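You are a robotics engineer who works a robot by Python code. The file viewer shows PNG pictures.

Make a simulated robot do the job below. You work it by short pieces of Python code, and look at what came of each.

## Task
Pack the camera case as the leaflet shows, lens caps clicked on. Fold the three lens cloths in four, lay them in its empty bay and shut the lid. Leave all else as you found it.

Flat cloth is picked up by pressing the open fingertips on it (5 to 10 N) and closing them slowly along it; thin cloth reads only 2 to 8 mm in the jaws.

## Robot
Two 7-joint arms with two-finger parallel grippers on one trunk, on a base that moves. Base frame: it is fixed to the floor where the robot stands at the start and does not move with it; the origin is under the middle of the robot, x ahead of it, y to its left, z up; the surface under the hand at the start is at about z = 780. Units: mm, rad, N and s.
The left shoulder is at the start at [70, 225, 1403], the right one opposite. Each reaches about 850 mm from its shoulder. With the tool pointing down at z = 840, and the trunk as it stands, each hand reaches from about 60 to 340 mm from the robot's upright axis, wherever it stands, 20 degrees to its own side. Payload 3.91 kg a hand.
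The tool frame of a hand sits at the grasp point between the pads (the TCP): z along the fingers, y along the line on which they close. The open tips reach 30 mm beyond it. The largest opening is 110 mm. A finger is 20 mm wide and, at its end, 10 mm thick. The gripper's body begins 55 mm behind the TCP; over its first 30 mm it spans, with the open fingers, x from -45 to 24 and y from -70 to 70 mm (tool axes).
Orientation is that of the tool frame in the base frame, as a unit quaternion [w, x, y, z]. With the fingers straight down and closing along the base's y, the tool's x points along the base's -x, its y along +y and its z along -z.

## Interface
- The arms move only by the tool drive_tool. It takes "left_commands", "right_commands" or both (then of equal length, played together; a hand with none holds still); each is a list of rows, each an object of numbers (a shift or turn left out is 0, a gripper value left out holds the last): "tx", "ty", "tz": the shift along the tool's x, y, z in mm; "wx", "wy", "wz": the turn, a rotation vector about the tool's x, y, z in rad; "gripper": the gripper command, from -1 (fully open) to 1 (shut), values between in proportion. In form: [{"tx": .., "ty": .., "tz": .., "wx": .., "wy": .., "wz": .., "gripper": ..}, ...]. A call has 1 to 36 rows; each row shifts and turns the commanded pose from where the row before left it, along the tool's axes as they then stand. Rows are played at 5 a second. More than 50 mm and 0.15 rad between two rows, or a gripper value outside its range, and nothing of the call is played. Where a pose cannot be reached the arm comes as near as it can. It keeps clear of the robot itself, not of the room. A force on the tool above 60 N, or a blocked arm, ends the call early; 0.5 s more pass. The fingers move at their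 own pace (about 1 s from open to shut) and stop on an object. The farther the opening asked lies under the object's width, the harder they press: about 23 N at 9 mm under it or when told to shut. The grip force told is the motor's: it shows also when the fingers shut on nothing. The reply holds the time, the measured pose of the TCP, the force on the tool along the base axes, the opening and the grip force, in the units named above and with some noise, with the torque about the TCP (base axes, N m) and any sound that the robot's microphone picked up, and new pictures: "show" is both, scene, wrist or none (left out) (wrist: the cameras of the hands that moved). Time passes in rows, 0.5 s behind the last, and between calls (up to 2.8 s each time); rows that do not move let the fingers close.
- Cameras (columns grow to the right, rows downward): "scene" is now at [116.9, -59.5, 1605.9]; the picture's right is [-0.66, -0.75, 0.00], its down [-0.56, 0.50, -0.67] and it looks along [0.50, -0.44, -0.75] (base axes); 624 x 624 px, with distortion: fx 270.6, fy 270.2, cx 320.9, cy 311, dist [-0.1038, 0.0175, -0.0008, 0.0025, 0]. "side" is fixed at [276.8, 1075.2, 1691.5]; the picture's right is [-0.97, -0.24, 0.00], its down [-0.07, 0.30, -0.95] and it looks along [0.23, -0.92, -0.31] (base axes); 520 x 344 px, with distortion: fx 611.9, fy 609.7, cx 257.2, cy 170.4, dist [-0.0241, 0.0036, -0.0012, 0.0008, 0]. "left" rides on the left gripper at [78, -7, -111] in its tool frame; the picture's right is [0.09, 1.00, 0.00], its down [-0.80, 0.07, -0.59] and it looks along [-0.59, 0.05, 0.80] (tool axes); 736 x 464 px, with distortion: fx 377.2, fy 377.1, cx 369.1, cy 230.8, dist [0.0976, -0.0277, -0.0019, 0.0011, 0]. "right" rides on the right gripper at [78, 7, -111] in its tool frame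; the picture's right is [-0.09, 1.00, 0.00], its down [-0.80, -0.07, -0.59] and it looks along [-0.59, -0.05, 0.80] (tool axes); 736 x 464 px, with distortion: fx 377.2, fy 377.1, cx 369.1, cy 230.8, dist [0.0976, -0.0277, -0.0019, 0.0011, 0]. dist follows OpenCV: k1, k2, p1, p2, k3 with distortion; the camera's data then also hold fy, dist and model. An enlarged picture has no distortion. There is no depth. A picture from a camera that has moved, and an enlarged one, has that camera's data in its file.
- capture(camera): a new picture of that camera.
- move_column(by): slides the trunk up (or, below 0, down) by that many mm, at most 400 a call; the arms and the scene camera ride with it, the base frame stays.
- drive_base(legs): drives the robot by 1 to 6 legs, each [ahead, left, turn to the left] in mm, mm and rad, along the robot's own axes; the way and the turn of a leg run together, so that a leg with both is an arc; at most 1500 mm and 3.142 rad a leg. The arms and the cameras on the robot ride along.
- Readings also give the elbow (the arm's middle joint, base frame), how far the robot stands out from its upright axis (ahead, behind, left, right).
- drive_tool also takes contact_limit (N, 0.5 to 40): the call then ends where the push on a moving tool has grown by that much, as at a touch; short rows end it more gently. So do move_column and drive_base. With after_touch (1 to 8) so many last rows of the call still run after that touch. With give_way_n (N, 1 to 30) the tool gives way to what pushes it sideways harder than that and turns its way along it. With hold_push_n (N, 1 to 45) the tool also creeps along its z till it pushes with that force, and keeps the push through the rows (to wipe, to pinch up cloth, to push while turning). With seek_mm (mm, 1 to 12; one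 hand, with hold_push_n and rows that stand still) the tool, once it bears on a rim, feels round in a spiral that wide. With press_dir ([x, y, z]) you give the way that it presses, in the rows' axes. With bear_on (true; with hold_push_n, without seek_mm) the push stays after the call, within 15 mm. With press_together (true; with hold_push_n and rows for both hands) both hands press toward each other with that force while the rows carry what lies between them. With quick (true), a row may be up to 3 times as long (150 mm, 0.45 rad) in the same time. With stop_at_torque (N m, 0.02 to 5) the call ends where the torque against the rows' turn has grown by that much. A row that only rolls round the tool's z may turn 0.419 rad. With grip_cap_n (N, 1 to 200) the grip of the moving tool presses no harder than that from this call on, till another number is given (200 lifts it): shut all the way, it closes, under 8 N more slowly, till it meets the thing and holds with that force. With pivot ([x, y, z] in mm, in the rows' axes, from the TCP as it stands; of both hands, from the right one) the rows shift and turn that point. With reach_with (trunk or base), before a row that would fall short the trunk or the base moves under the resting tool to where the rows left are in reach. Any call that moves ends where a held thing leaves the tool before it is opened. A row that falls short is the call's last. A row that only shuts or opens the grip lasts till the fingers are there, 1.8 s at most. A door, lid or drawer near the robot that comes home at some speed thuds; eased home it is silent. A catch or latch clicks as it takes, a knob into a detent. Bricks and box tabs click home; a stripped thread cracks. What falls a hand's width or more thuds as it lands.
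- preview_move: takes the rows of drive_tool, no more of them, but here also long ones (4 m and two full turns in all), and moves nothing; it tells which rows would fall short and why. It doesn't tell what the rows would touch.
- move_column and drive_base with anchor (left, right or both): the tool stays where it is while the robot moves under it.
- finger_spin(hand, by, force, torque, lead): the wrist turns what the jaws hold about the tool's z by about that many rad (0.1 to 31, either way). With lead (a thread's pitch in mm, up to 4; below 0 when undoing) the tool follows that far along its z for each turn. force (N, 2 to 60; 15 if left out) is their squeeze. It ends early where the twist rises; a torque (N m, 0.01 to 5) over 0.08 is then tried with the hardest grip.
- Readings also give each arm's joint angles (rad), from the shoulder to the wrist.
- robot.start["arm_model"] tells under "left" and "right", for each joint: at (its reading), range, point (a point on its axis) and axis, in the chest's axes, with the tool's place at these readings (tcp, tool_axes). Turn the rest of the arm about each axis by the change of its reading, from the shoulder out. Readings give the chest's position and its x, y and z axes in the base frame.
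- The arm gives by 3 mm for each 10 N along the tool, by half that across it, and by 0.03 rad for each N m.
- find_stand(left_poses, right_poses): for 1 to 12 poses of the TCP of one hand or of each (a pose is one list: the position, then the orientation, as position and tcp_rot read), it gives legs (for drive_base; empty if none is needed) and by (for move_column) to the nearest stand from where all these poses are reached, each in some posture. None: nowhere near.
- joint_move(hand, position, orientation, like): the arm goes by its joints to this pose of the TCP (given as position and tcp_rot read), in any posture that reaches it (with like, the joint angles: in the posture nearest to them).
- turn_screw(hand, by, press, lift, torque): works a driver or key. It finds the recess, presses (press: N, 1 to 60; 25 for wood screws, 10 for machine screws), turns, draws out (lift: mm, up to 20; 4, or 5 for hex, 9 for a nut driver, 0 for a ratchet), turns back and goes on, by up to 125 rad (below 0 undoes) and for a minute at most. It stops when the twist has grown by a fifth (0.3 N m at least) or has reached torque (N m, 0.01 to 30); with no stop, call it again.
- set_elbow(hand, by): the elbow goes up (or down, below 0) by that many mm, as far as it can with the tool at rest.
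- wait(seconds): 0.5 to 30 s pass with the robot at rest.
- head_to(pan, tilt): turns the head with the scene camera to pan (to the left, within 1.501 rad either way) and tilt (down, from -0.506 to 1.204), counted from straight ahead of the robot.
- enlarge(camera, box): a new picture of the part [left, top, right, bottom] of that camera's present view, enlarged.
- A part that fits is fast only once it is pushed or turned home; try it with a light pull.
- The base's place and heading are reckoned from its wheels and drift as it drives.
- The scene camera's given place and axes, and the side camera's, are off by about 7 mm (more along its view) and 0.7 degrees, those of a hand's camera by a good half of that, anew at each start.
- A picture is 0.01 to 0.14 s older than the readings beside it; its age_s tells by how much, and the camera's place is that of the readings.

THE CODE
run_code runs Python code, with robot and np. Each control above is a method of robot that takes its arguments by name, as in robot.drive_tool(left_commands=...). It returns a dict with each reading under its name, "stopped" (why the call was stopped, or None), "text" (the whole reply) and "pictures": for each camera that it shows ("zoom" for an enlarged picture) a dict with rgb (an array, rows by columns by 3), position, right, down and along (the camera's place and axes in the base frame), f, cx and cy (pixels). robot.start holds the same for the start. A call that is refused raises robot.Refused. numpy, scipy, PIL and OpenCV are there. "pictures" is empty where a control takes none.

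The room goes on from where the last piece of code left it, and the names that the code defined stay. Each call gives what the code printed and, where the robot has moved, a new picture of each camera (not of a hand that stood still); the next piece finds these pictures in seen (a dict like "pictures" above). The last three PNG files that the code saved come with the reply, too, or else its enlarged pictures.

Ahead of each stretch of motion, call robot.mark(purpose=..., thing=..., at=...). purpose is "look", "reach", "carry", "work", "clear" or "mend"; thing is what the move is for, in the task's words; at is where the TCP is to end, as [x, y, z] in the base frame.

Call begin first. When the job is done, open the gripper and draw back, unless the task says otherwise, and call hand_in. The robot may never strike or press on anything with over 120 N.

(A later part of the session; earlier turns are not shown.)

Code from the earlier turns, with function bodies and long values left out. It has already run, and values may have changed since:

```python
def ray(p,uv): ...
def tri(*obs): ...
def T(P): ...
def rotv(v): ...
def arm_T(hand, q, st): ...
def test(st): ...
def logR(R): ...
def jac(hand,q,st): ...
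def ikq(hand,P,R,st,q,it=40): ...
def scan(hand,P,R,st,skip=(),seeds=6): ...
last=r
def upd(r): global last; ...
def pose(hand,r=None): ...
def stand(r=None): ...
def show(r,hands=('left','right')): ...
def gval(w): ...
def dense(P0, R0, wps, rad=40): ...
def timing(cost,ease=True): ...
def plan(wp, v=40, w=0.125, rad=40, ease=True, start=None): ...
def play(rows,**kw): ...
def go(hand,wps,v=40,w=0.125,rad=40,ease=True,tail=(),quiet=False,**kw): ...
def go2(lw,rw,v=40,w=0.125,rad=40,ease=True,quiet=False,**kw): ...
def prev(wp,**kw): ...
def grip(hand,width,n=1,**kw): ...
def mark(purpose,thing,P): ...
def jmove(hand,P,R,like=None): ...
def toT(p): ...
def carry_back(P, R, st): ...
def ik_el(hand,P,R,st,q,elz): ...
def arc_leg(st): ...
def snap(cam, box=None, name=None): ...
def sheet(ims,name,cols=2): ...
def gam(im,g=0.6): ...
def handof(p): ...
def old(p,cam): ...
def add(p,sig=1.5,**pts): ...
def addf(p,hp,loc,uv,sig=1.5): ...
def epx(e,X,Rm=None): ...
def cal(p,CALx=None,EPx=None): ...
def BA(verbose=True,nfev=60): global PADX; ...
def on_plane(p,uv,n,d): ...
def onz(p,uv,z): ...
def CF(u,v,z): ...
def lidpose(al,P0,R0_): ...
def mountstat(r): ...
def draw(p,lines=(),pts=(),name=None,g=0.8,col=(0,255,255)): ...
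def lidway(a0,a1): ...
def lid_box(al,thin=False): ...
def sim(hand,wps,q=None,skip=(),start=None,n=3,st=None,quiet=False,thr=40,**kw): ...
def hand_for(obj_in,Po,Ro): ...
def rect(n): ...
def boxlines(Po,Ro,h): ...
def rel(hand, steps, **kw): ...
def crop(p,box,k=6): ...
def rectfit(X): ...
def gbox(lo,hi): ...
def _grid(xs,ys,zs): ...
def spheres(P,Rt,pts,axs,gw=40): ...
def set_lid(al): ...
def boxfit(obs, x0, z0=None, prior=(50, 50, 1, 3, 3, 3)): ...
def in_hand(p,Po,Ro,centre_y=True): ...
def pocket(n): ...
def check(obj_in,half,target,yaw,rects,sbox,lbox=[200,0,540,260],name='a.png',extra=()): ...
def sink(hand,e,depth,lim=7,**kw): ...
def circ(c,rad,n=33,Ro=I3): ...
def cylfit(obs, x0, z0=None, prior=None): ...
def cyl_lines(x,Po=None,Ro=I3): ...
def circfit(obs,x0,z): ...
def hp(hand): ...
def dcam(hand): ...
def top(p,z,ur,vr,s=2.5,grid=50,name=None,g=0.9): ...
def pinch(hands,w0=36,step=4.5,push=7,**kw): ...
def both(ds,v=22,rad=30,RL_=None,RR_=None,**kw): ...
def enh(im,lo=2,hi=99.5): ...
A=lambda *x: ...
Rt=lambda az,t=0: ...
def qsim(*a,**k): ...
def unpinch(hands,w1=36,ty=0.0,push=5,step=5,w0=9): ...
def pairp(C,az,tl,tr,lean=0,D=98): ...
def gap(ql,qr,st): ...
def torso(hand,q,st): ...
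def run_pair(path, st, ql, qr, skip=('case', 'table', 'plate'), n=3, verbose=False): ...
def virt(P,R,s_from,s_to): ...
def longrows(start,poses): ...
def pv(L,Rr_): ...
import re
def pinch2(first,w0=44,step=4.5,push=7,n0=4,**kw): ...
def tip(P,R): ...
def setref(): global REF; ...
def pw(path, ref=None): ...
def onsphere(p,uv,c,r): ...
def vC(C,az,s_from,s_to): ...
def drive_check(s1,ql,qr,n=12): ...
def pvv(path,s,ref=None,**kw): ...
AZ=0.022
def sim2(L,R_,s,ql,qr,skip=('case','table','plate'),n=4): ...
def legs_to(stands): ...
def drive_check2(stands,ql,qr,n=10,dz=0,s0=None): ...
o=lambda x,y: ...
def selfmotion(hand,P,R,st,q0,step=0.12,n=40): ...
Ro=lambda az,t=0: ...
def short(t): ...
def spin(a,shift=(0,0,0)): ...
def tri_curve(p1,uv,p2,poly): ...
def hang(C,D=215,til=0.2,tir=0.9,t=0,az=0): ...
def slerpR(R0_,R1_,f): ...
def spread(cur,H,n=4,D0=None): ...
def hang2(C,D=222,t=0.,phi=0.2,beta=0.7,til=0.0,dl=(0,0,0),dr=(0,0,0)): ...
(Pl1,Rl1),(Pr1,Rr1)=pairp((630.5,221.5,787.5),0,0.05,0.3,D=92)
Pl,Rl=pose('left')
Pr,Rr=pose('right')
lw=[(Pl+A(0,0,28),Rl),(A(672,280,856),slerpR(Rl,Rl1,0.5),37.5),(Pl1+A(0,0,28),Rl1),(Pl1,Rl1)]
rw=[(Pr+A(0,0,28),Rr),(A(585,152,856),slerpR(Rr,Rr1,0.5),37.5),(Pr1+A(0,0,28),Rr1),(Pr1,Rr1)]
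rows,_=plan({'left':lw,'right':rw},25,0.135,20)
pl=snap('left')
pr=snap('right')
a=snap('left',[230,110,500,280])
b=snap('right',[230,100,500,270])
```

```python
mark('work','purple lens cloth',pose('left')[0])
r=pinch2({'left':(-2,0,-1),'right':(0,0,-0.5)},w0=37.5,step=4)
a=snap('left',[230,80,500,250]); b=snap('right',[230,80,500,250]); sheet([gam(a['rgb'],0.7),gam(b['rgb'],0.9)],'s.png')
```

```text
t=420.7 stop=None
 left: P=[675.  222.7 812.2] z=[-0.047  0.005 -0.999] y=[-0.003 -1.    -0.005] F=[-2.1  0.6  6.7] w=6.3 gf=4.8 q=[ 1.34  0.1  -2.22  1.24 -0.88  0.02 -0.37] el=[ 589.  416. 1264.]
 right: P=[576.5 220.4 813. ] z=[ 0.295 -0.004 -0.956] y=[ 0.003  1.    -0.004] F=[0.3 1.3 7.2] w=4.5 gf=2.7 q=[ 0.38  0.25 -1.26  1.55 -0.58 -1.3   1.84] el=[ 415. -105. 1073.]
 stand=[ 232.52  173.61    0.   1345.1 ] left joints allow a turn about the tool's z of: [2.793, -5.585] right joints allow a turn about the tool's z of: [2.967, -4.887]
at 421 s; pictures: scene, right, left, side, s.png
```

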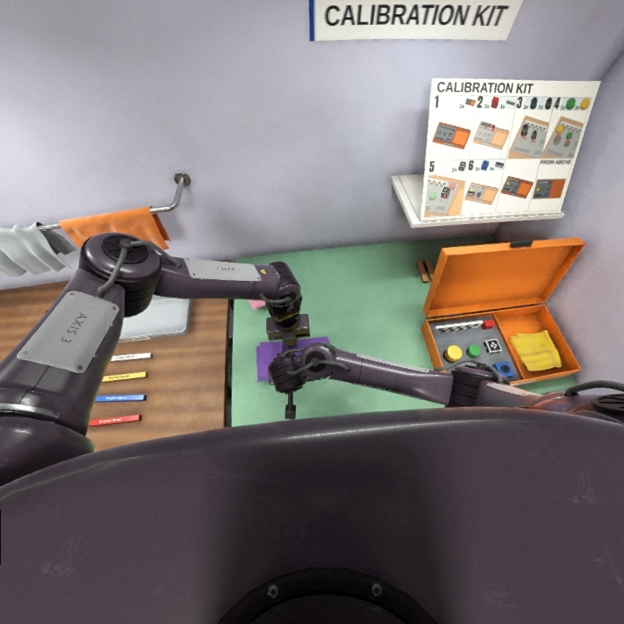

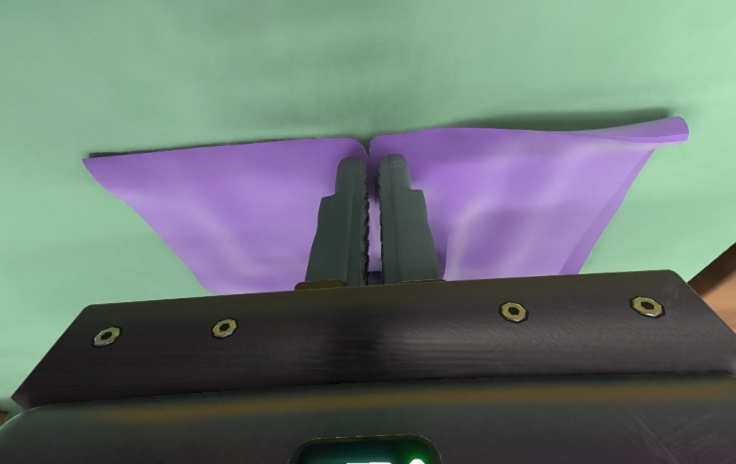

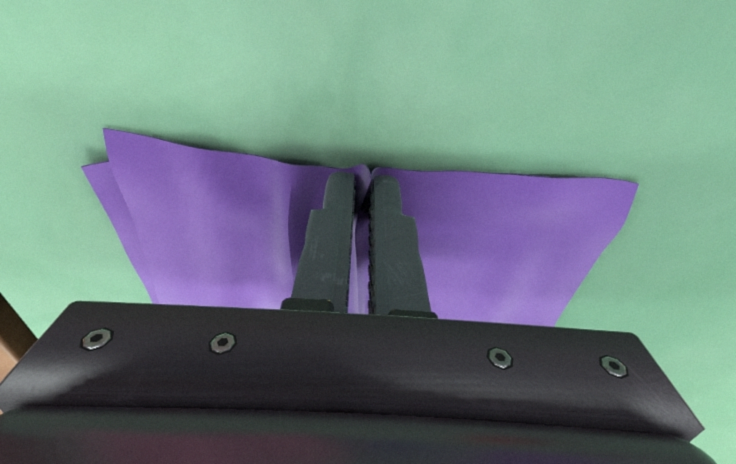

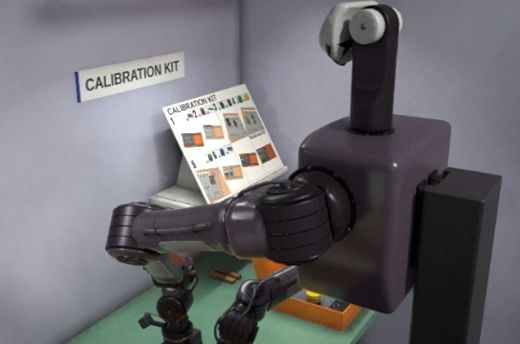

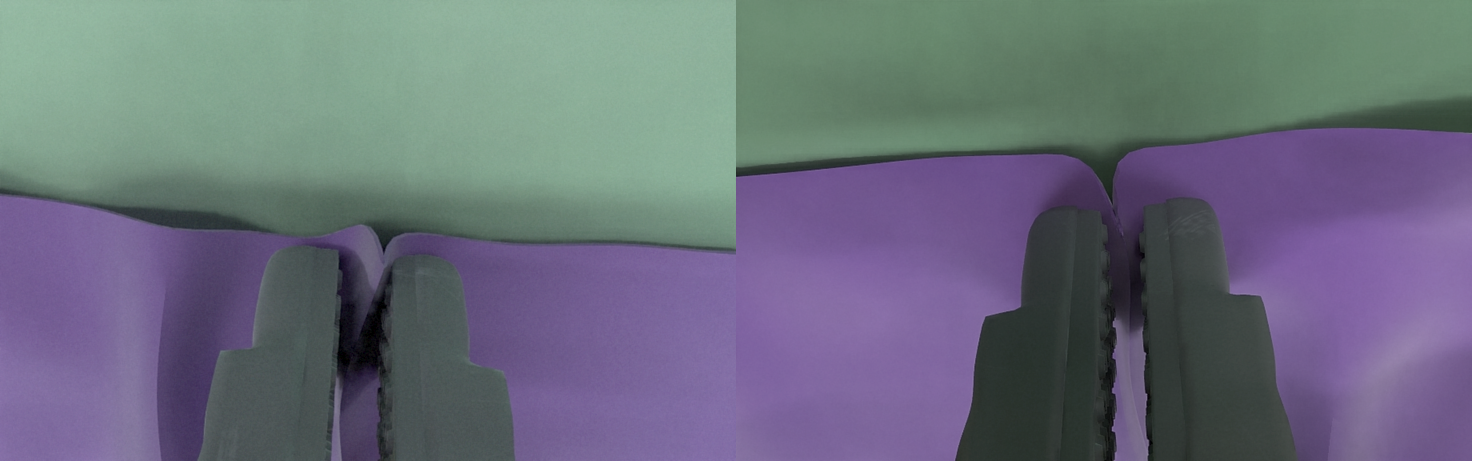

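```python
r=upd(robot.wait(seconds=0.5)); show(r)
```

```text
t=421.2 stop=None
 left: P=[675.  222.7 812.1] z=[-0.047  0.005 -0.999] y=[-0.003 -1.    -0.005] F=[-2.   0.7  6.8] w=6.3 gf=4.2 q=[ 1.34  0.1  -2.22  1.24 -0.88  0.02 -0.37] el=[ 589.  416. 1264.]
 right: P=[576.5 220.4 813. ] z=[ 0.295 -0.004 -0.956] y=[ 0.003  1.    -0.004] F=[0.3 1.3 7.2] w=4.5 gf=2.8 q=[ 0.38  0.25 -1.26  1.55 -0.58 -1.3   1.84] el=[ 415. -105. 1073.]
 stand=[ 232.52  173.61    0.   1345.1 ]
at 421 s; pictures: scene, side
```

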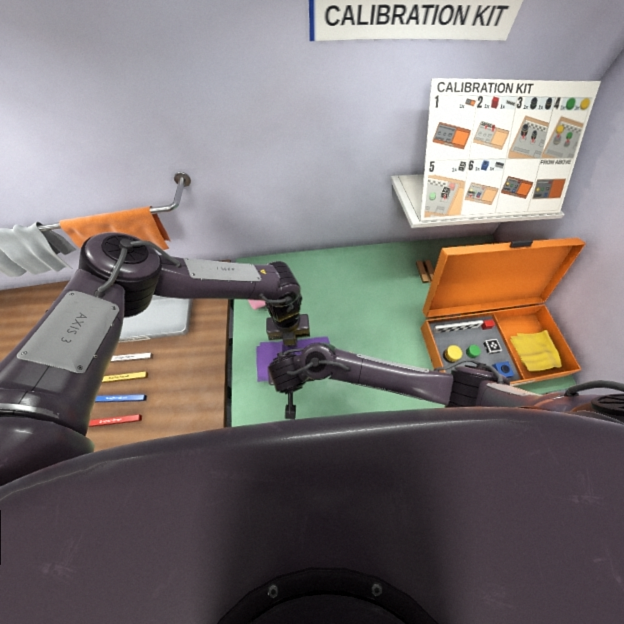

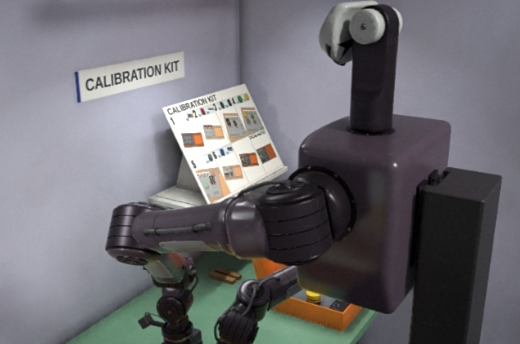

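```python
print(last['text'])
print([k for k in last.keys()])
import linecache
srcs=[k for k in linecache.cache if k.startswith('code')]
print(len(srcs))
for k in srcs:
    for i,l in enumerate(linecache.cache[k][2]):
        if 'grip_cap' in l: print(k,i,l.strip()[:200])
```

```text
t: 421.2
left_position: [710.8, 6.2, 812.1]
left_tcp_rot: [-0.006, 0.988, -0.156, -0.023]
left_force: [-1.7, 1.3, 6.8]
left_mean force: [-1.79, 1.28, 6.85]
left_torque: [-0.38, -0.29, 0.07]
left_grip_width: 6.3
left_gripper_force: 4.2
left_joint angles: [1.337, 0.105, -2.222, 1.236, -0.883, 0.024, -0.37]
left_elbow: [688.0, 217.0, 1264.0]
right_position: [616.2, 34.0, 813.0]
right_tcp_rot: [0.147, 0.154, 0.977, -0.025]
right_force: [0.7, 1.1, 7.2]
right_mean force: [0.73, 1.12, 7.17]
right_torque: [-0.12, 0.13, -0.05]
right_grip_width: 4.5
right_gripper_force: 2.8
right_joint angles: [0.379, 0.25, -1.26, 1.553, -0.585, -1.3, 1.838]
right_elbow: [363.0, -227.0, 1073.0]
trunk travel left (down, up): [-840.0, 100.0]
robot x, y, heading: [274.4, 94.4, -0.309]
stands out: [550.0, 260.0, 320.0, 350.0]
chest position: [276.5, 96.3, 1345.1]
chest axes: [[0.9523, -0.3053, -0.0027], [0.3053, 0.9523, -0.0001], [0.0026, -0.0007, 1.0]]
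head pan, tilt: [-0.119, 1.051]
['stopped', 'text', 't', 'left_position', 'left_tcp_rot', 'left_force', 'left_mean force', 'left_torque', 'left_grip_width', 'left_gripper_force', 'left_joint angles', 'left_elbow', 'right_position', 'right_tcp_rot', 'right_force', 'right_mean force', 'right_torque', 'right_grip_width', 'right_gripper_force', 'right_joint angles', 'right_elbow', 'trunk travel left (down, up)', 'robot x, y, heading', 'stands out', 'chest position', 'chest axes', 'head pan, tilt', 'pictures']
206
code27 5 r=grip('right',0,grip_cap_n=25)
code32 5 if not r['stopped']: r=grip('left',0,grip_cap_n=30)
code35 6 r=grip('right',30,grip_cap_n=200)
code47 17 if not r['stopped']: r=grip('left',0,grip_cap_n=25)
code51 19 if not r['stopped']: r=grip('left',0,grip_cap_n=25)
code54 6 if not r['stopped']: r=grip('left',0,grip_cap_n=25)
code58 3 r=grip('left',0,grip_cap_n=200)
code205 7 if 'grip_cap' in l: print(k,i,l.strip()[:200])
at 421 s; pictures: none, as the robot has not moved
```

```python
setref()
C=REF['C']; az=REF['az']
mark('work','purple lens cloth',pose('left')[0]+A(0,0,60))
L,R_=pw([(C+A(0,0,60),az,0)])
r=go2(L,R_,v=14,rad=10)
ps=snap('scene',[225,300,365,410],'z.png')
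```

```text
ref [629.5 221.6 783.2] 0.03 88.4
t=422.7 stop=None
 left: P=[674.9 223.2 869.1] z=[-0.051  0.004 -0.999] y=[-0.004 -1.    -0.004] F=[-1.4 -0.2 -0.9] w=3.1 gf=22.7 q=[ 1.46  0.18 -2.16  1.41 -0.98  0.02 -0.31] el=[ 595.  437. 1300.]
 right: P=[576.6 219.5 868.7] z=[ 0.293 -0.007 -0.956] y=[ 0.004  1.    -0.006] F=[-0.4 -1.9 -0.9] w=2.1 gf=23.5 q=[ 0.25  0.22 -1.04  1.71 -0.72 -1.48  1.77] el=[ 382.  -97. 1060.]
 stand=[ 232.52  173.61    0.   1345.  ] left joints allow a turn about the tool's z of: [2.967, -3.665] right joints allow a turn about the tool's z of: [3.316, -6.283]
at 423 s; pictures: scene, right, left, side, z.png
```

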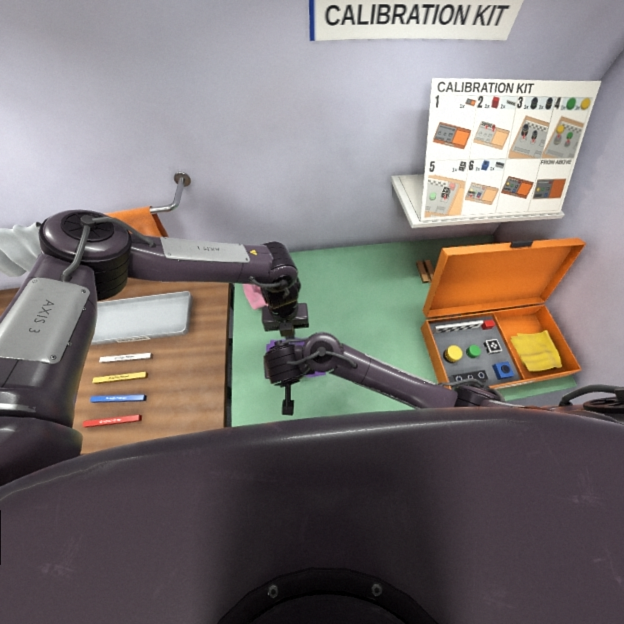

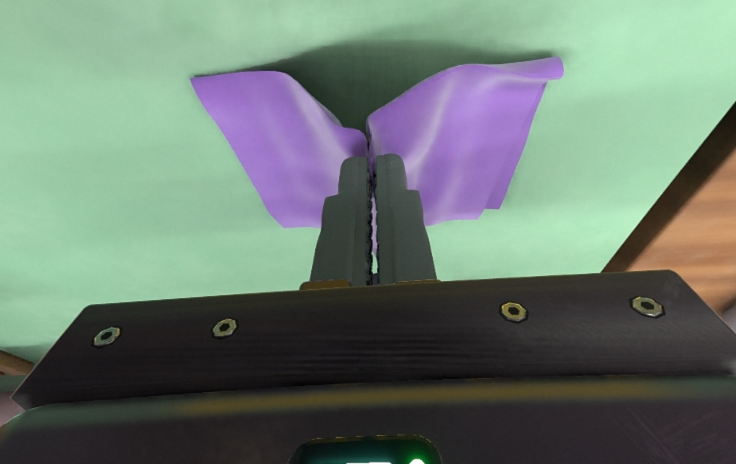

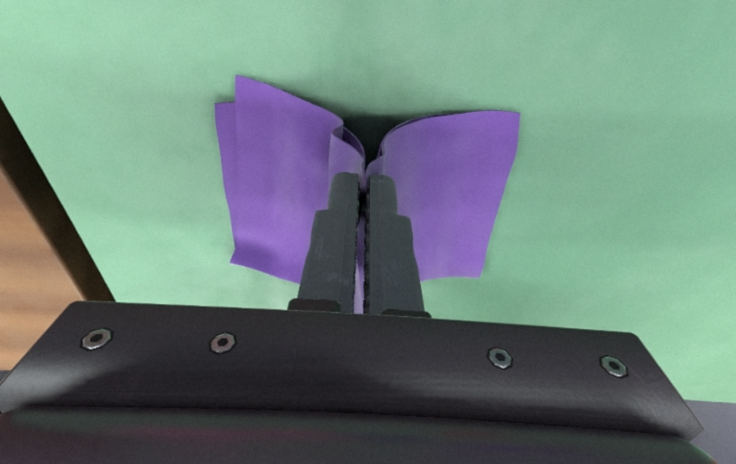

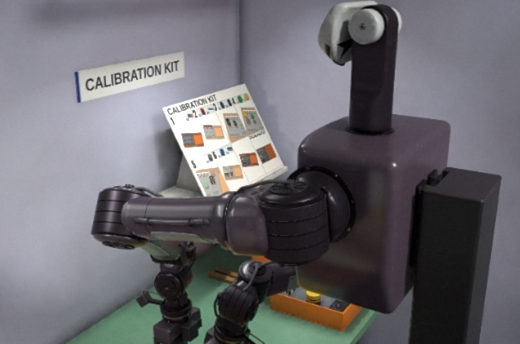

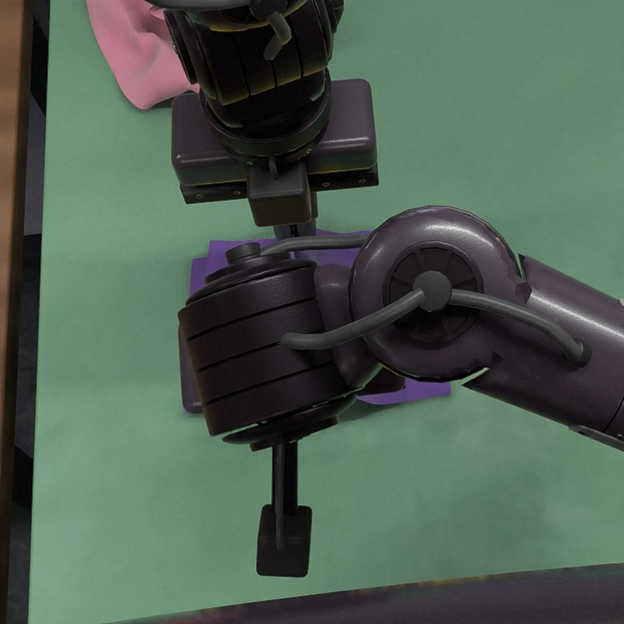

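```python
a=snap('left',[260,60,480,220]); b=snap('right',[260,40,480,200]); sheet([gam(a['rgb'],0.6),gam(b['rgb'],0.7)],'s.png')
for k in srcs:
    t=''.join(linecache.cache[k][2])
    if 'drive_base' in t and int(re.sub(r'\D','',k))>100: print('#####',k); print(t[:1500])
```

```text
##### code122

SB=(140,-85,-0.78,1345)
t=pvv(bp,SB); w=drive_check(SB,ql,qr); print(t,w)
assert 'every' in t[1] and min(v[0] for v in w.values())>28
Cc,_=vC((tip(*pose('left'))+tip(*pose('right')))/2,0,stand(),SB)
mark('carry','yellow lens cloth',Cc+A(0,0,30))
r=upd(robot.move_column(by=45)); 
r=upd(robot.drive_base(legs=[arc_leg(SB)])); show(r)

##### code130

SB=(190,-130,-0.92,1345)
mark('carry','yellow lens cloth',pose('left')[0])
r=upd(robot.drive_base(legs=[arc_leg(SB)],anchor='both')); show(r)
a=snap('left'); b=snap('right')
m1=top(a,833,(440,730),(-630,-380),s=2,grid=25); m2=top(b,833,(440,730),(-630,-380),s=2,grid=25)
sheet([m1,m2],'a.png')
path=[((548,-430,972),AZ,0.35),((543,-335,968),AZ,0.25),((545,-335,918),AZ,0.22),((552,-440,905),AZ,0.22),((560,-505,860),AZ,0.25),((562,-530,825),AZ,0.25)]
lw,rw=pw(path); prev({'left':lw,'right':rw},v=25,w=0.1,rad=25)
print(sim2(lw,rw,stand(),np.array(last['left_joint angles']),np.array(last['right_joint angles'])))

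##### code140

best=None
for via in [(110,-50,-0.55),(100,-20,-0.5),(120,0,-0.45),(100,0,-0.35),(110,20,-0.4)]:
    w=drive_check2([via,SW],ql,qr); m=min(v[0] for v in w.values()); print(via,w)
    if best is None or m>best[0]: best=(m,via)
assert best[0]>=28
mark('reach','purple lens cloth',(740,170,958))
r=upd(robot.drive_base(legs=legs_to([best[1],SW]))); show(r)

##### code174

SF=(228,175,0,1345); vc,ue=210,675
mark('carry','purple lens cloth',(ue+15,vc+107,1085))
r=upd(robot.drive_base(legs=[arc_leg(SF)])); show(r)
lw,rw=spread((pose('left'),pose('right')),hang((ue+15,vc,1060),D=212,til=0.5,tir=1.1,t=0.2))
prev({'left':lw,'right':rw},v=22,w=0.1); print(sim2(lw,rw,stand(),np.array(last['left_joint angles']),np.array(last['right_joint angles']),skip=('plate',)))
at 423 s; pictures: s.png
```

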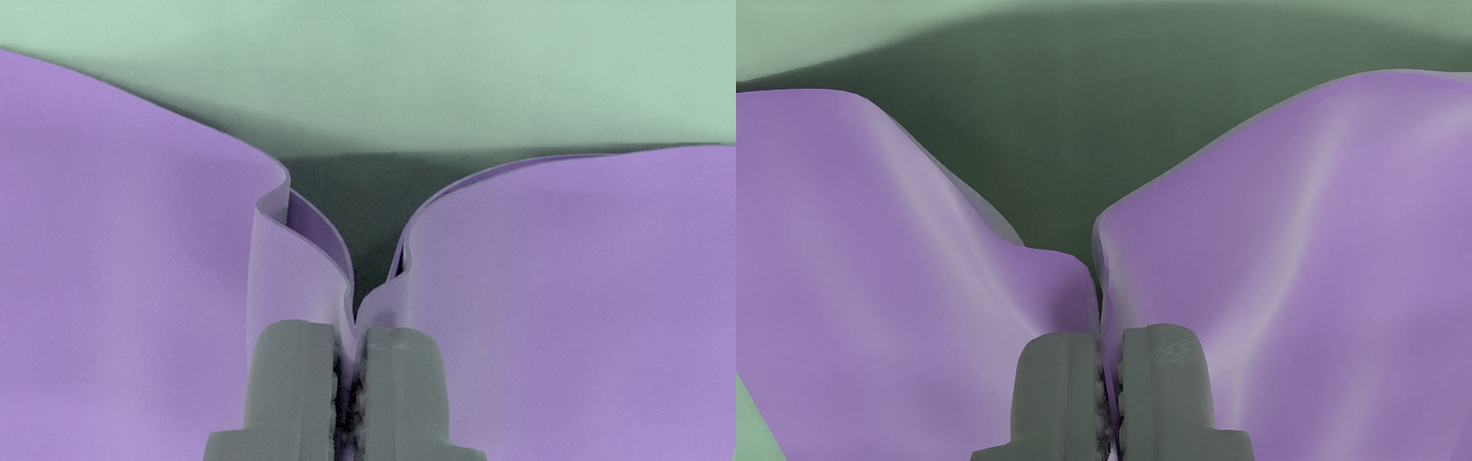

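```python
SB=(190,-130,-0.92,1345); st=stand()
Ct,azt=vC((545,-462,985),AZ,SB,st); print(Ct,azt,AZ)
Cn=(tip(*pose('left'))+tip(*pose('right')))/2
path=[(Cn+A(0,0,75),REF['az']+0.15,0.03),(Ct,azt,0.2)]
lw,rw=pw(path); prev({'left':lw,'right':rw},v=22,w=0.1,rad=40)
ql=np.array(last['left_joint angles']); qr=np.array(last['right_joint angles'])
print(sim2(lw,rw,st,ql,qr))
def qend(h,X,q,s,n=8):
    p0,r0=arm_T(h,q,s)[:2]
    for x in X:
        for f in np.linspace(0,1,n+1)[1:]: q,e=ikq(h,p0*(1-f)+x[0]*f,r0@rotv(f*logR(r0.T@x[1])),s,q)
        p0,r0=x[:2]
    return q
ql2,qr2=qend('left',lw,ql,st),qend('right',rw,qr,st); print(ql2.round(2),qr2.round(2))
for vias in ([],[(110,-50,-0.55)],[(140,-85,-0.78)],[(130,20,-0.45)],[(150,40,-0.4),(140,-85,-0.78)],[(120,-20,-0.55)]):
    print(vias,drive_check2(vias+[SB],ql2,qr2))
```

```text
[711.64714388 255.39382711 985.        ] 0.9430000000000001 0.022
13 rows: right hand would fall short: row 12, 13 (row 12: the arm would meet the robot's body; short by 15.0 mm and 0.087 rad; the last pose is in reach with the trunk moved by -250.0 mm; with reach_with the robot looks for a place from which the rows are in reach)
{'jm': 0.14, 'err': 0, 'lelv': 446, 'lq4': 1.72, 'relv': -93, 'rq4': 1.77}
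[ 1.64  0.65 -1.91  1.72 -1.08 -0.03  0.4 ] [ 0.15 -0.26 -0.38  1.78 -1.19 -1.78  0.6 ]
[] {'lshelf': (54, 0.6), 'llid': (29, 0.6), 'llidL': (25, 0.6), 'llidT': (24, 0.6), 'rlidL': (69, 0.5), 'rlidT': (69, 0.5), 'ltab': (36, 0.8)}
[(110, -50, -0.55)] {'llidL': (69, 0.8), 'llidT': (69, 0.8), 'ltab': (60, 1.7)}
[(140, -85, -0.78)] {'llid': (56, 0.6), 'llidL': (42, 0.7), 'llidT': (38, 0.7), 'ltab': (67, 1.8)}
[(130, 20, -0.45)] {'llidL': (59, 1.4), 'llidT': (59, 1.4), 'ltab': (55, 1.8)}
[(150, 40, -0.4), (140, -85, -0.78)] {'llidL': (63, 1.6), 'llidT': (63, 1.6), 'ltab': (67, 2.8)}
[(120, -20, -0.55)] {'llidL': (70, 1.2), 'llidT': (69, 1.5), 'ltab': (58, 1.7)}
at 423 s; pictures: scene, side
```

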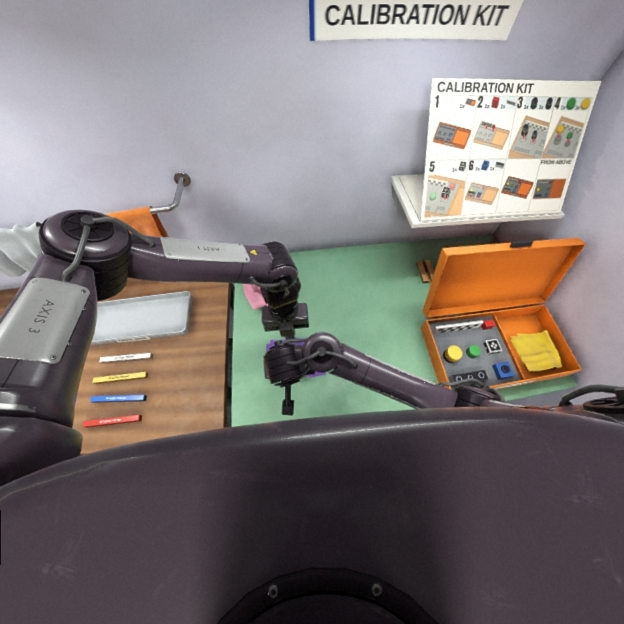

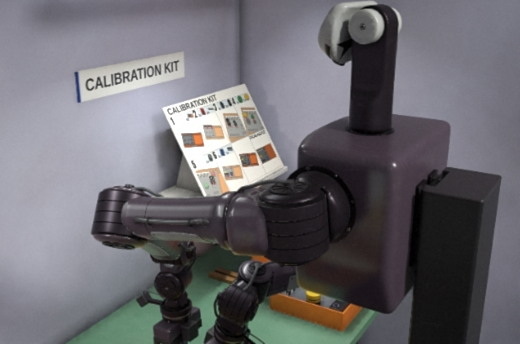

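```python
for (z,lean,v) in [(975,0.35,-455),(965,0.3,-455),(975,0.45,-455),(960,0.35,-455),(975,0.35,-430)]:
    Ct,azt=vC((547,v,z),AZ,SB,st)
    path=[(Cn+A(10,0,70),REF['az']+0.2,0.1),(Ct,azt,lean)]
    tail=[((551,-462,922),AZ,0.26),((553,-392,908),AZ,0.2),((553,-385,893),AZ,0.2),((555,-440,889),AZ,0.22),((559,-490,866),AZ,0.25),((562,-525,830),AZ,0.28),((563,-540,806),AZ,0.3)]
    tail=[vC(c,a,SB,st)+(l,) for c,a,l in tail]
    lw,rw=pw(path+tail); print(z,lean,v,end=' '); prev({'left':lw,'right':rw},v=25,w=0.11,rad=25)
```

```text
975 0.35 -455 23 rows: every row is in reach
965 0.3 -455 23 rows: every row is in reach
975 0.45 -455 24 rows: every row is in reach
960 0.35 -455 23 rows: every row is in reach
975 0.35 -430 24 rows: every row is in reach
at 423 s; pictures: scene, side
```

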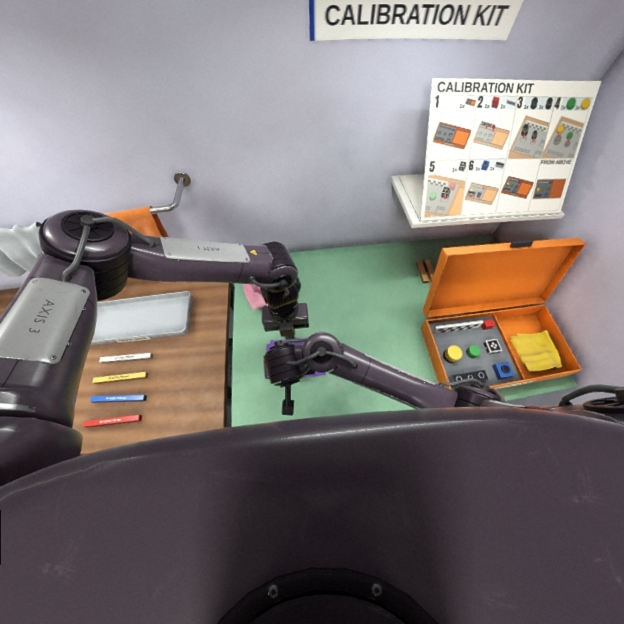

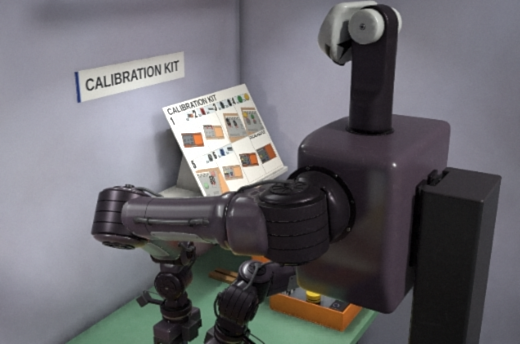

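```python
Ct,azt=vC((547,-455,975),AZ,SB,st)
path=[(Cn+A(10,0,70),REF['az']+0.2,0.1),(Ct,azt,0.35)]
lw,rw=pw(path)
mark('work','purple lens cloth',lw[-1][0])
r=go2(lw,rw,v=20,w=0.09,rad=40)
ql=np.array(last['left_joint angles']); qr=np.array(last['right_joint angles'])
for vias in ([(110,-50,-0.55)],[(130,20,-0.45)],[(120,-20,-0.55)]):
    print(vias,drive_check2(vias+[SB],ql,qr))
ps=snap('scene',[215,280,345,410],'z.png')
```

```text
t=426.5 stop=None
 left: P=[ 726.3  303.1 1001.8] z=[ 0.243 -0.229 -0.942] y=[ 0.745 -0.578  0.333] F=[-2.4  0.6 -0.9] w=3.1 gf=22.8 q=[ 1.6   0.78 -1.92  1.87 -0.92 -0.18  0.36] el=[ 526.  600. 1344.]
 right: P=[ 668.1  224.7 1003.1] z=[ 0.446  0.038 -0.894] y=[-0.738  0.581 -0.343] F=[ 0.3 -0.  -1.4] w=2.1 gf=22.9 q=[ 0.25 -0.06 -0.63  1.79 -1.17 -1.72  0.82] el=[ 391.  -20. 1060.]
 stand=[ 232.52  173.61    0.   1344.9 ] left joints allow a turn about the tool's z of: [3.491, -2.793] right joints allow a turn about the tool's z of: [3.84, -0.175]
[(110, -50, -0.55)] {'llidT': (70, 1.6), 'ltab': (56, 1.8)}
[(130, 20, -0.45)] {'llidL': (54, 1.4), 'llidT': (54, 1.5), 'ltab': (52, 1.8)}
[(120, -20, -0.55)] {'llidL': (67, 1.3), 'llidT': (65, 1.4), 'ltab': (54, 1.8)}
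at 427 s; pictures: scene, right, left, side, z.png
```

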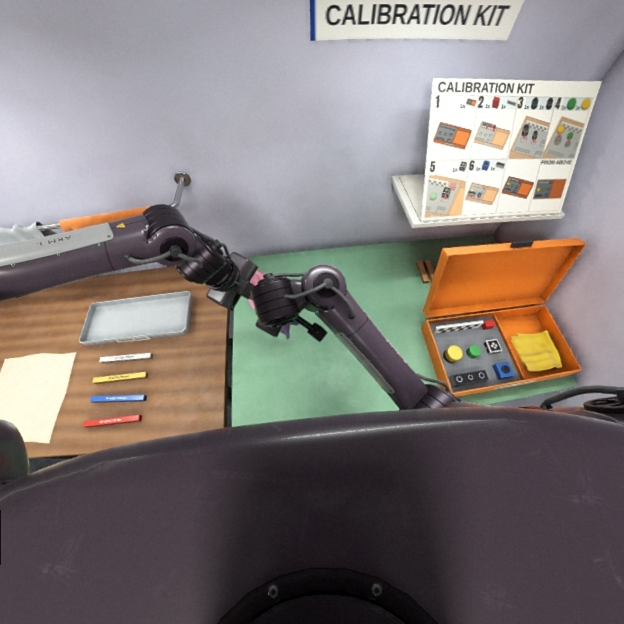

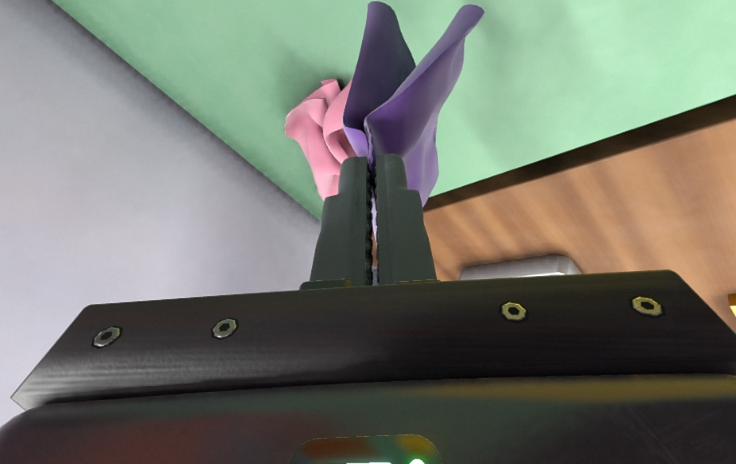

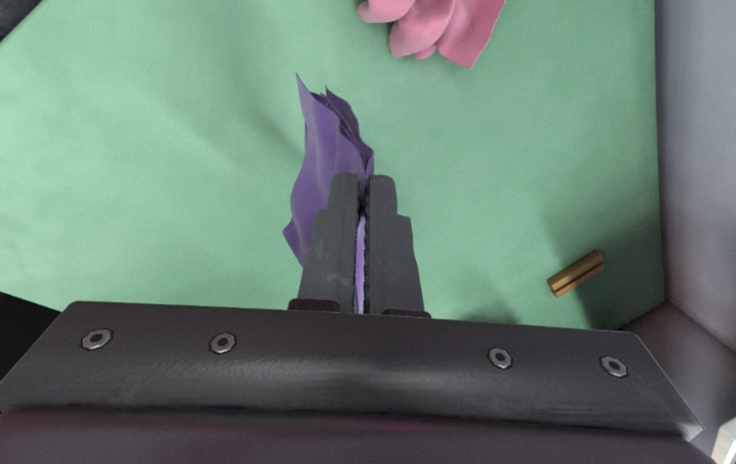

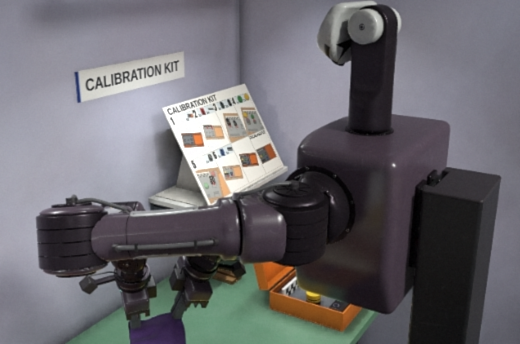

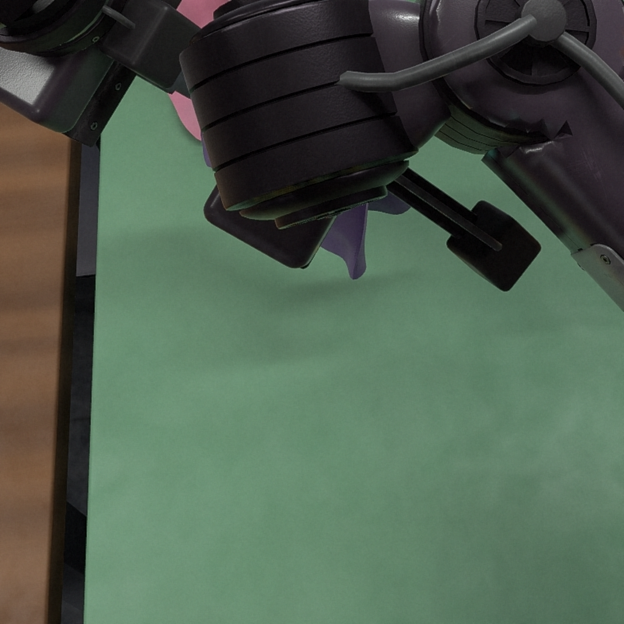

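```python
pinkL1=snap('left',[340,0,520,114]); pinkR1=snap('right',[270,60,400,230])
mark('carry','purple lens cloth',virt(*pose('left'),stand(),SB)[0])
r=upd(robot.drive_base(legs=legs_to([(112,-45,-0.55),SB]))); show(r)
a=snap('left'); b=snap('right')
m1=top(a,833,(440,730),(-630,-380),s=2,grid=25); m2=top(b,833,(440,730),(-630,-380),s=2,grid=25)
sheet([m1,m2],'a.png')
```

```text
t=430.3 stop=None
 left: P=[ 605.3 -432.  1001.8] z=[-0.021 -0.335 -0.942] y=[ 0.031 -0.942  0.335] F=[-0.4  2.6 -2.3] w=3.1 gf=23.2 q=[ 1.6   0.78 -1.92  1.87 -0.92 -0.18  0.36] el=[ 707.  -89. 1344.]
 right: P=[ 508.6 -436.8 1002.5] z=[ 0.312 -0.321 -0.894] y=[-0.026  0.938 -0.346] F=[-0.1  0.6  0.4] w=2.1 gf=23.3 q=[ 0.25 -0.06 -0.63  1.79 -1.17 -1.73  0.82] el=[ 143. -378. 1060.]
 stand=[ 193.87 -134.15   -0.88 1344.9 ]
at 431 s; pictures: scene, right, left, side, a.png
```

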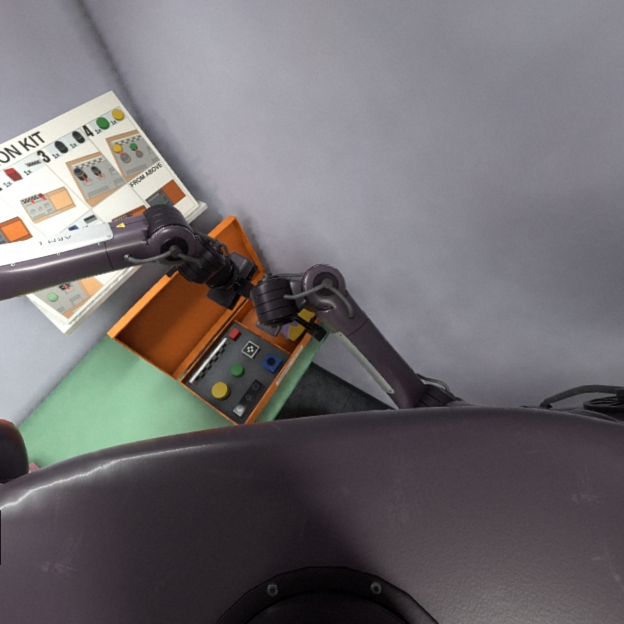

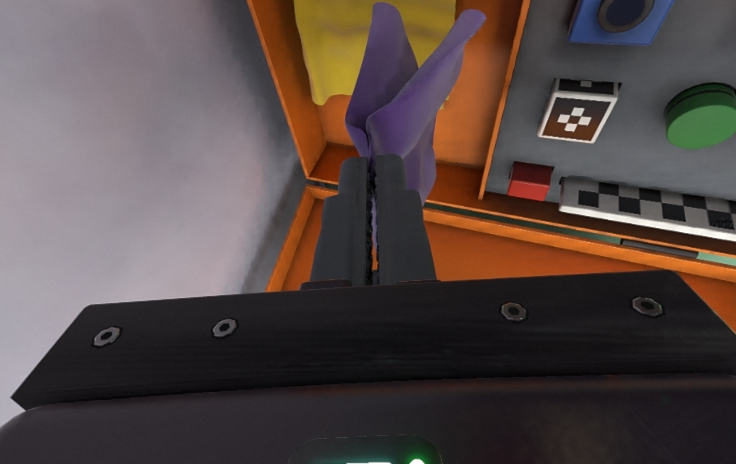

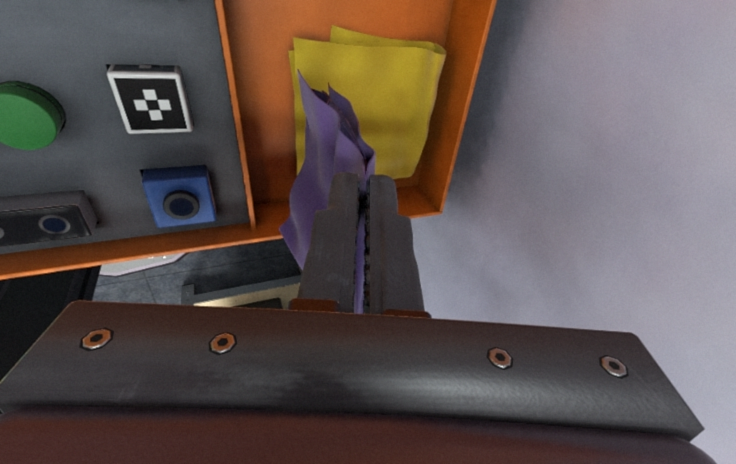

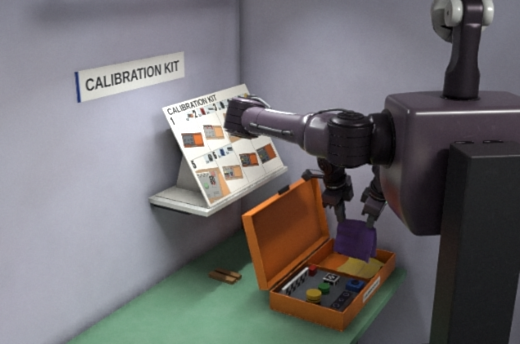

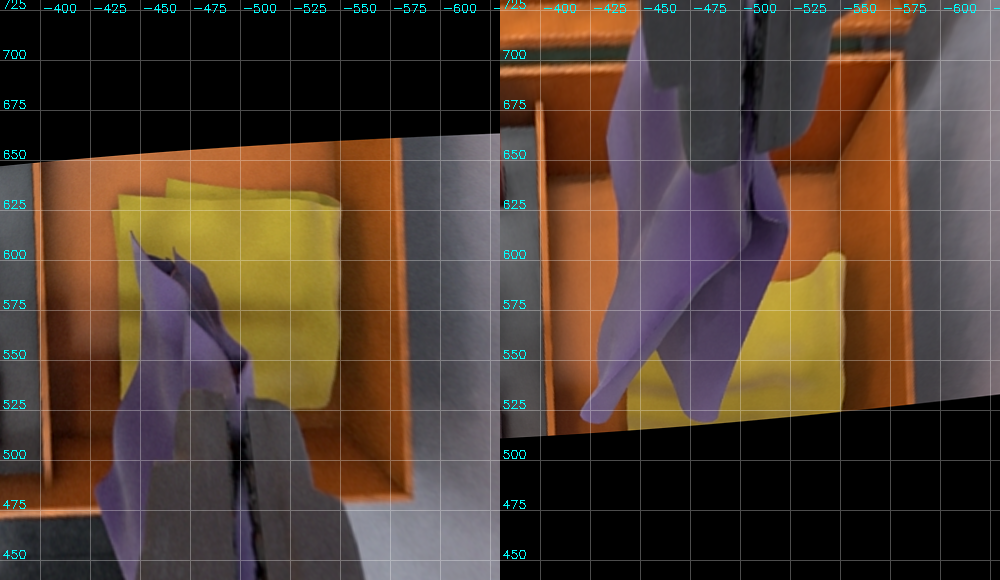

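```python
print('near left half',tri((cal(a),(283,233)),(cal(b),(478,14))))
z4=snap('side',[320,205,400,285],'z.png')
print(tip(*pose('left')),tip(*pose('right')))
for nm,uv in (('far top',(297,73)),('far other',(326,86))):
    o,d=ray(cal(a),uv); T0=tip(*pose('left'))
    print(nm,[ (o+d*s).round() for s in np.arange(100,400,1.) if abs(np.linalg.norm(o+d*s-T0)-108)<0.5])
for nm,uv in (('near right half',(381,4)),('near left',(478,14))):
    o,d=ray(cal(b),uv); T0=tip(*pose('right'))
    print(nm,[ (o+d*s).round() for s in np.arange(100,400,1.) if abs(np.linalg.norm(o+d*s-T0)-110)<0.5])
```

```text
near left half (array([ 504.9, -425.1,  866.5]), [1.7, 1.7])
[ 604.72161524 -442.0835508   973.54292239] [ 517.94410792 -446.39692723  975.67224015]
far top [array([ 622., -435.,  867.])]
far other [array([ 615., -452.,  867.])]
near right half [array([ 502., -476.,  871.])]
near left [array([ 504., -427.,  868.])]
at 432 s; pictures: z.png
```

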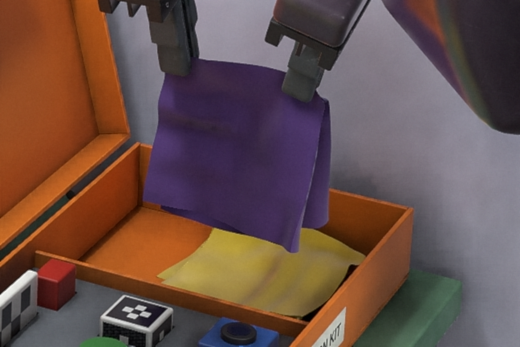

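```python
AZ2=0.037; off=A(9,5,0)
path=[((562,-447,920),AZ2,0.27),((562,-388,911),AZ2,0.2),((562,-381,890),AZ2,0.2)]
lw,rw=pw(path); prev({'left':lw,'right':rw},v=22,w=0.1,rad=20)
ql=np.array(last['left_joint angles']); qr=np.array(last['right_joint angles'])
st=stand(); st2=(st[0]-9,st[1]-5,st[2],st[3])
print(sim2([(p-off,R) for p,R in lw],[(p-off,R) for p,R in rw],st2,ql,qr))
mark('carry','purple lens cloth',lw[-1][0])
r=go2(lw,rw,v=20,w=0.1,rad=20)
a=snap('left'); b=snap('right'); z4=snap('side',[320,215,400,295],'z.png')
```

```text
7 rows: every row is in reach
{'jm': 0.3, 'err': 0, 'lelv': -127, 'ltab': 24, 'lq4': 1.8, 'relv': -435, 'rq4': 1.64}
t=434.1 stop=None
 left: P=[ 607.2 -372.8  918.5] z=[-0.04  -0.195 -0.98 ] y=[ 0.001 -0.981  0.196] F=[-1.9  2.3 -0.2] w=3.1 gf=23.1 q=[ 1.48  0.79 -2.02  1.81 -0.87 -0.2   0.26] el=[ 706.  -84. 1315.]
 right: P=[ 508.9 -376.3  919.4] z=[ 0.303 -0.193 -0.933] y=[-0.003  0.979 -0.203] F=[ 1.4 -0.3  0.1] w=2.1 gf=23.2 q=[ 0.35  0.09 -0.94  1.66 -0.97 -1.44  1.02] el=[ 127. -422. 1066.]
 stand=[ 193.87 -134.15   -0.88 1344.2 ] left joints allow a turn about the tool's z of: [3.491, -2.967] right joints allow a turn about the tool's z of: [4.014, -5.585]
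at 434 s; pictures: scene, right, left, side, z.png
```

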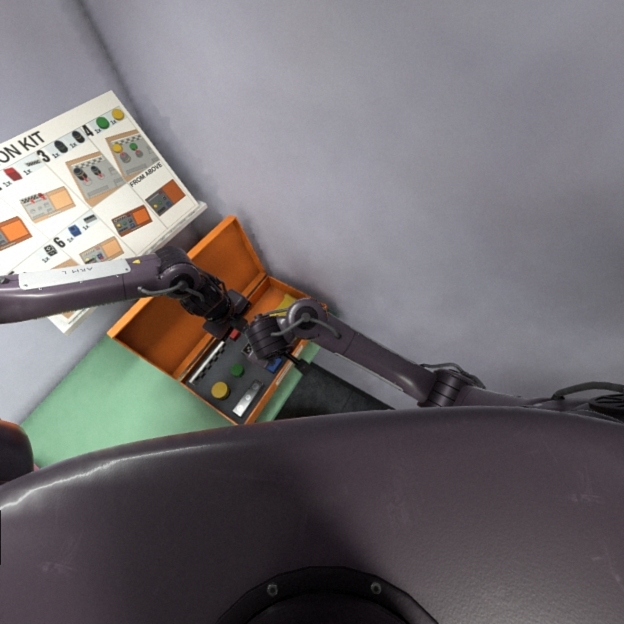

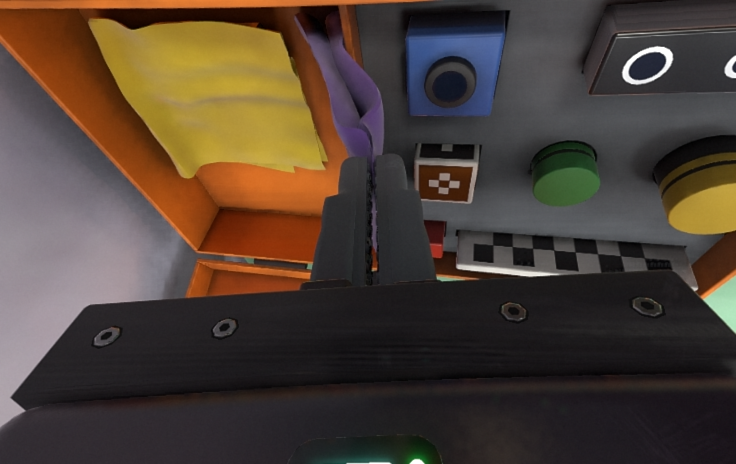

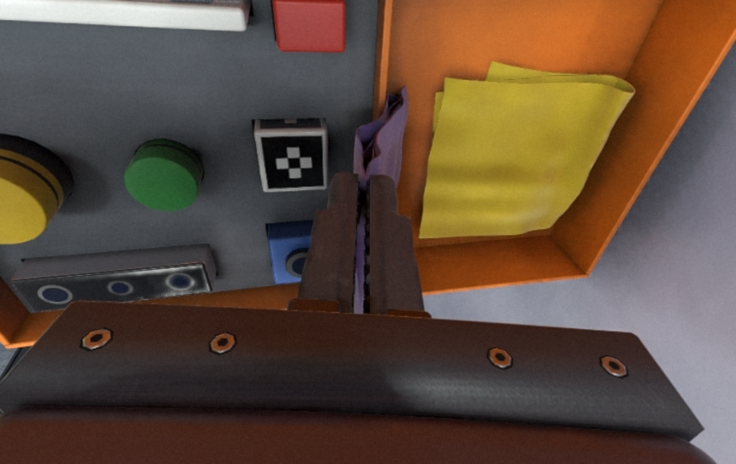

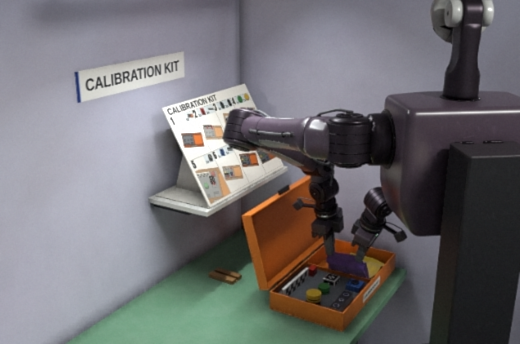

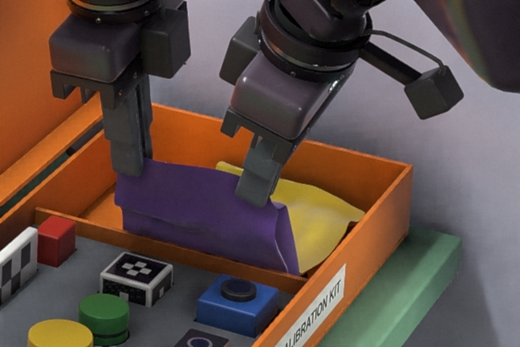

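```python
print(onz(cal(a),(404,88),788).round(),onz(cal(b),(300,15),788).round())
path=[((564,-432,888),AZ2,0.22),((567,-485,866),AZ2,0.25),((569,-517,832),AZ2,0.28),((570,-528,809),AZ2,0.3)]
lw,rw=pw(path)
ql=np.array(last['left_joint angles']); qr=np.array(last['right_joint angles'])
print(sim2([(p-off,R) for p,R in lw],[(p-off,R) for p,R in rw],st2,ql,qr))
mark('carry','purple lens cloth',lw[-1][0])
r=go2(lw,rw,v=17,w=0.1,rad=25)
a=snap('left'); b=snap('right'); z4=snap('side',[320,215,400,295])
sheet([top(a,793,(470,700),(-600,-390),s=2.6,grid=25,g=0.7),top(b,793,(470,700),(-600,-390),s=2.6,grid=25,g=0.7),gam(z4['rgb'],0.7)],'a.png',cols=3)
```

```text
[ 621. -423.  788.] [ 510. -443.  788.]
{'jm': 0.48, 'err': 0, 'lelv': -211, 'ltab': 27, 'llid': 29, 'lq4': 1.11, 'relv': -514, 'rq4': 1.34}
t=437.6 stop=None
 left: P=[ 615.3 -518.8  836.6] z=[-0.036 -0.288 -0.957] y=[ 0.001 -0.958  0.288] F=[-2.9  2.1 -0.3] w=3.1 gf=23.4 q=[ 1.26  0.33 -1.98  1.11 -0.7  -0.05  0.12] el=[ 645. -202. 1250.]
 right: P=[ 515.7 -521.   837. ] z=[ 0.311 -0.279 -0.909] y=[-0.003  0.956 -0.294] F=[1.5 0.3 1.9] w=2.1 gf=22.6 q=[ 0.61  0.3  -1.18  1.36 -0.6  -1.01  0.8 ] el=[ 120. -506. 1110.]
 stand=[ 193.87 -134.15   -0.88 1345.  ] left joints allow a turn about the tool's z of: [3.491, -4.887] right joints allow a turn about the tool's z of: [2.967, -5.236]
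at 438 s; pictures: scene, right, left, side, a.png
```

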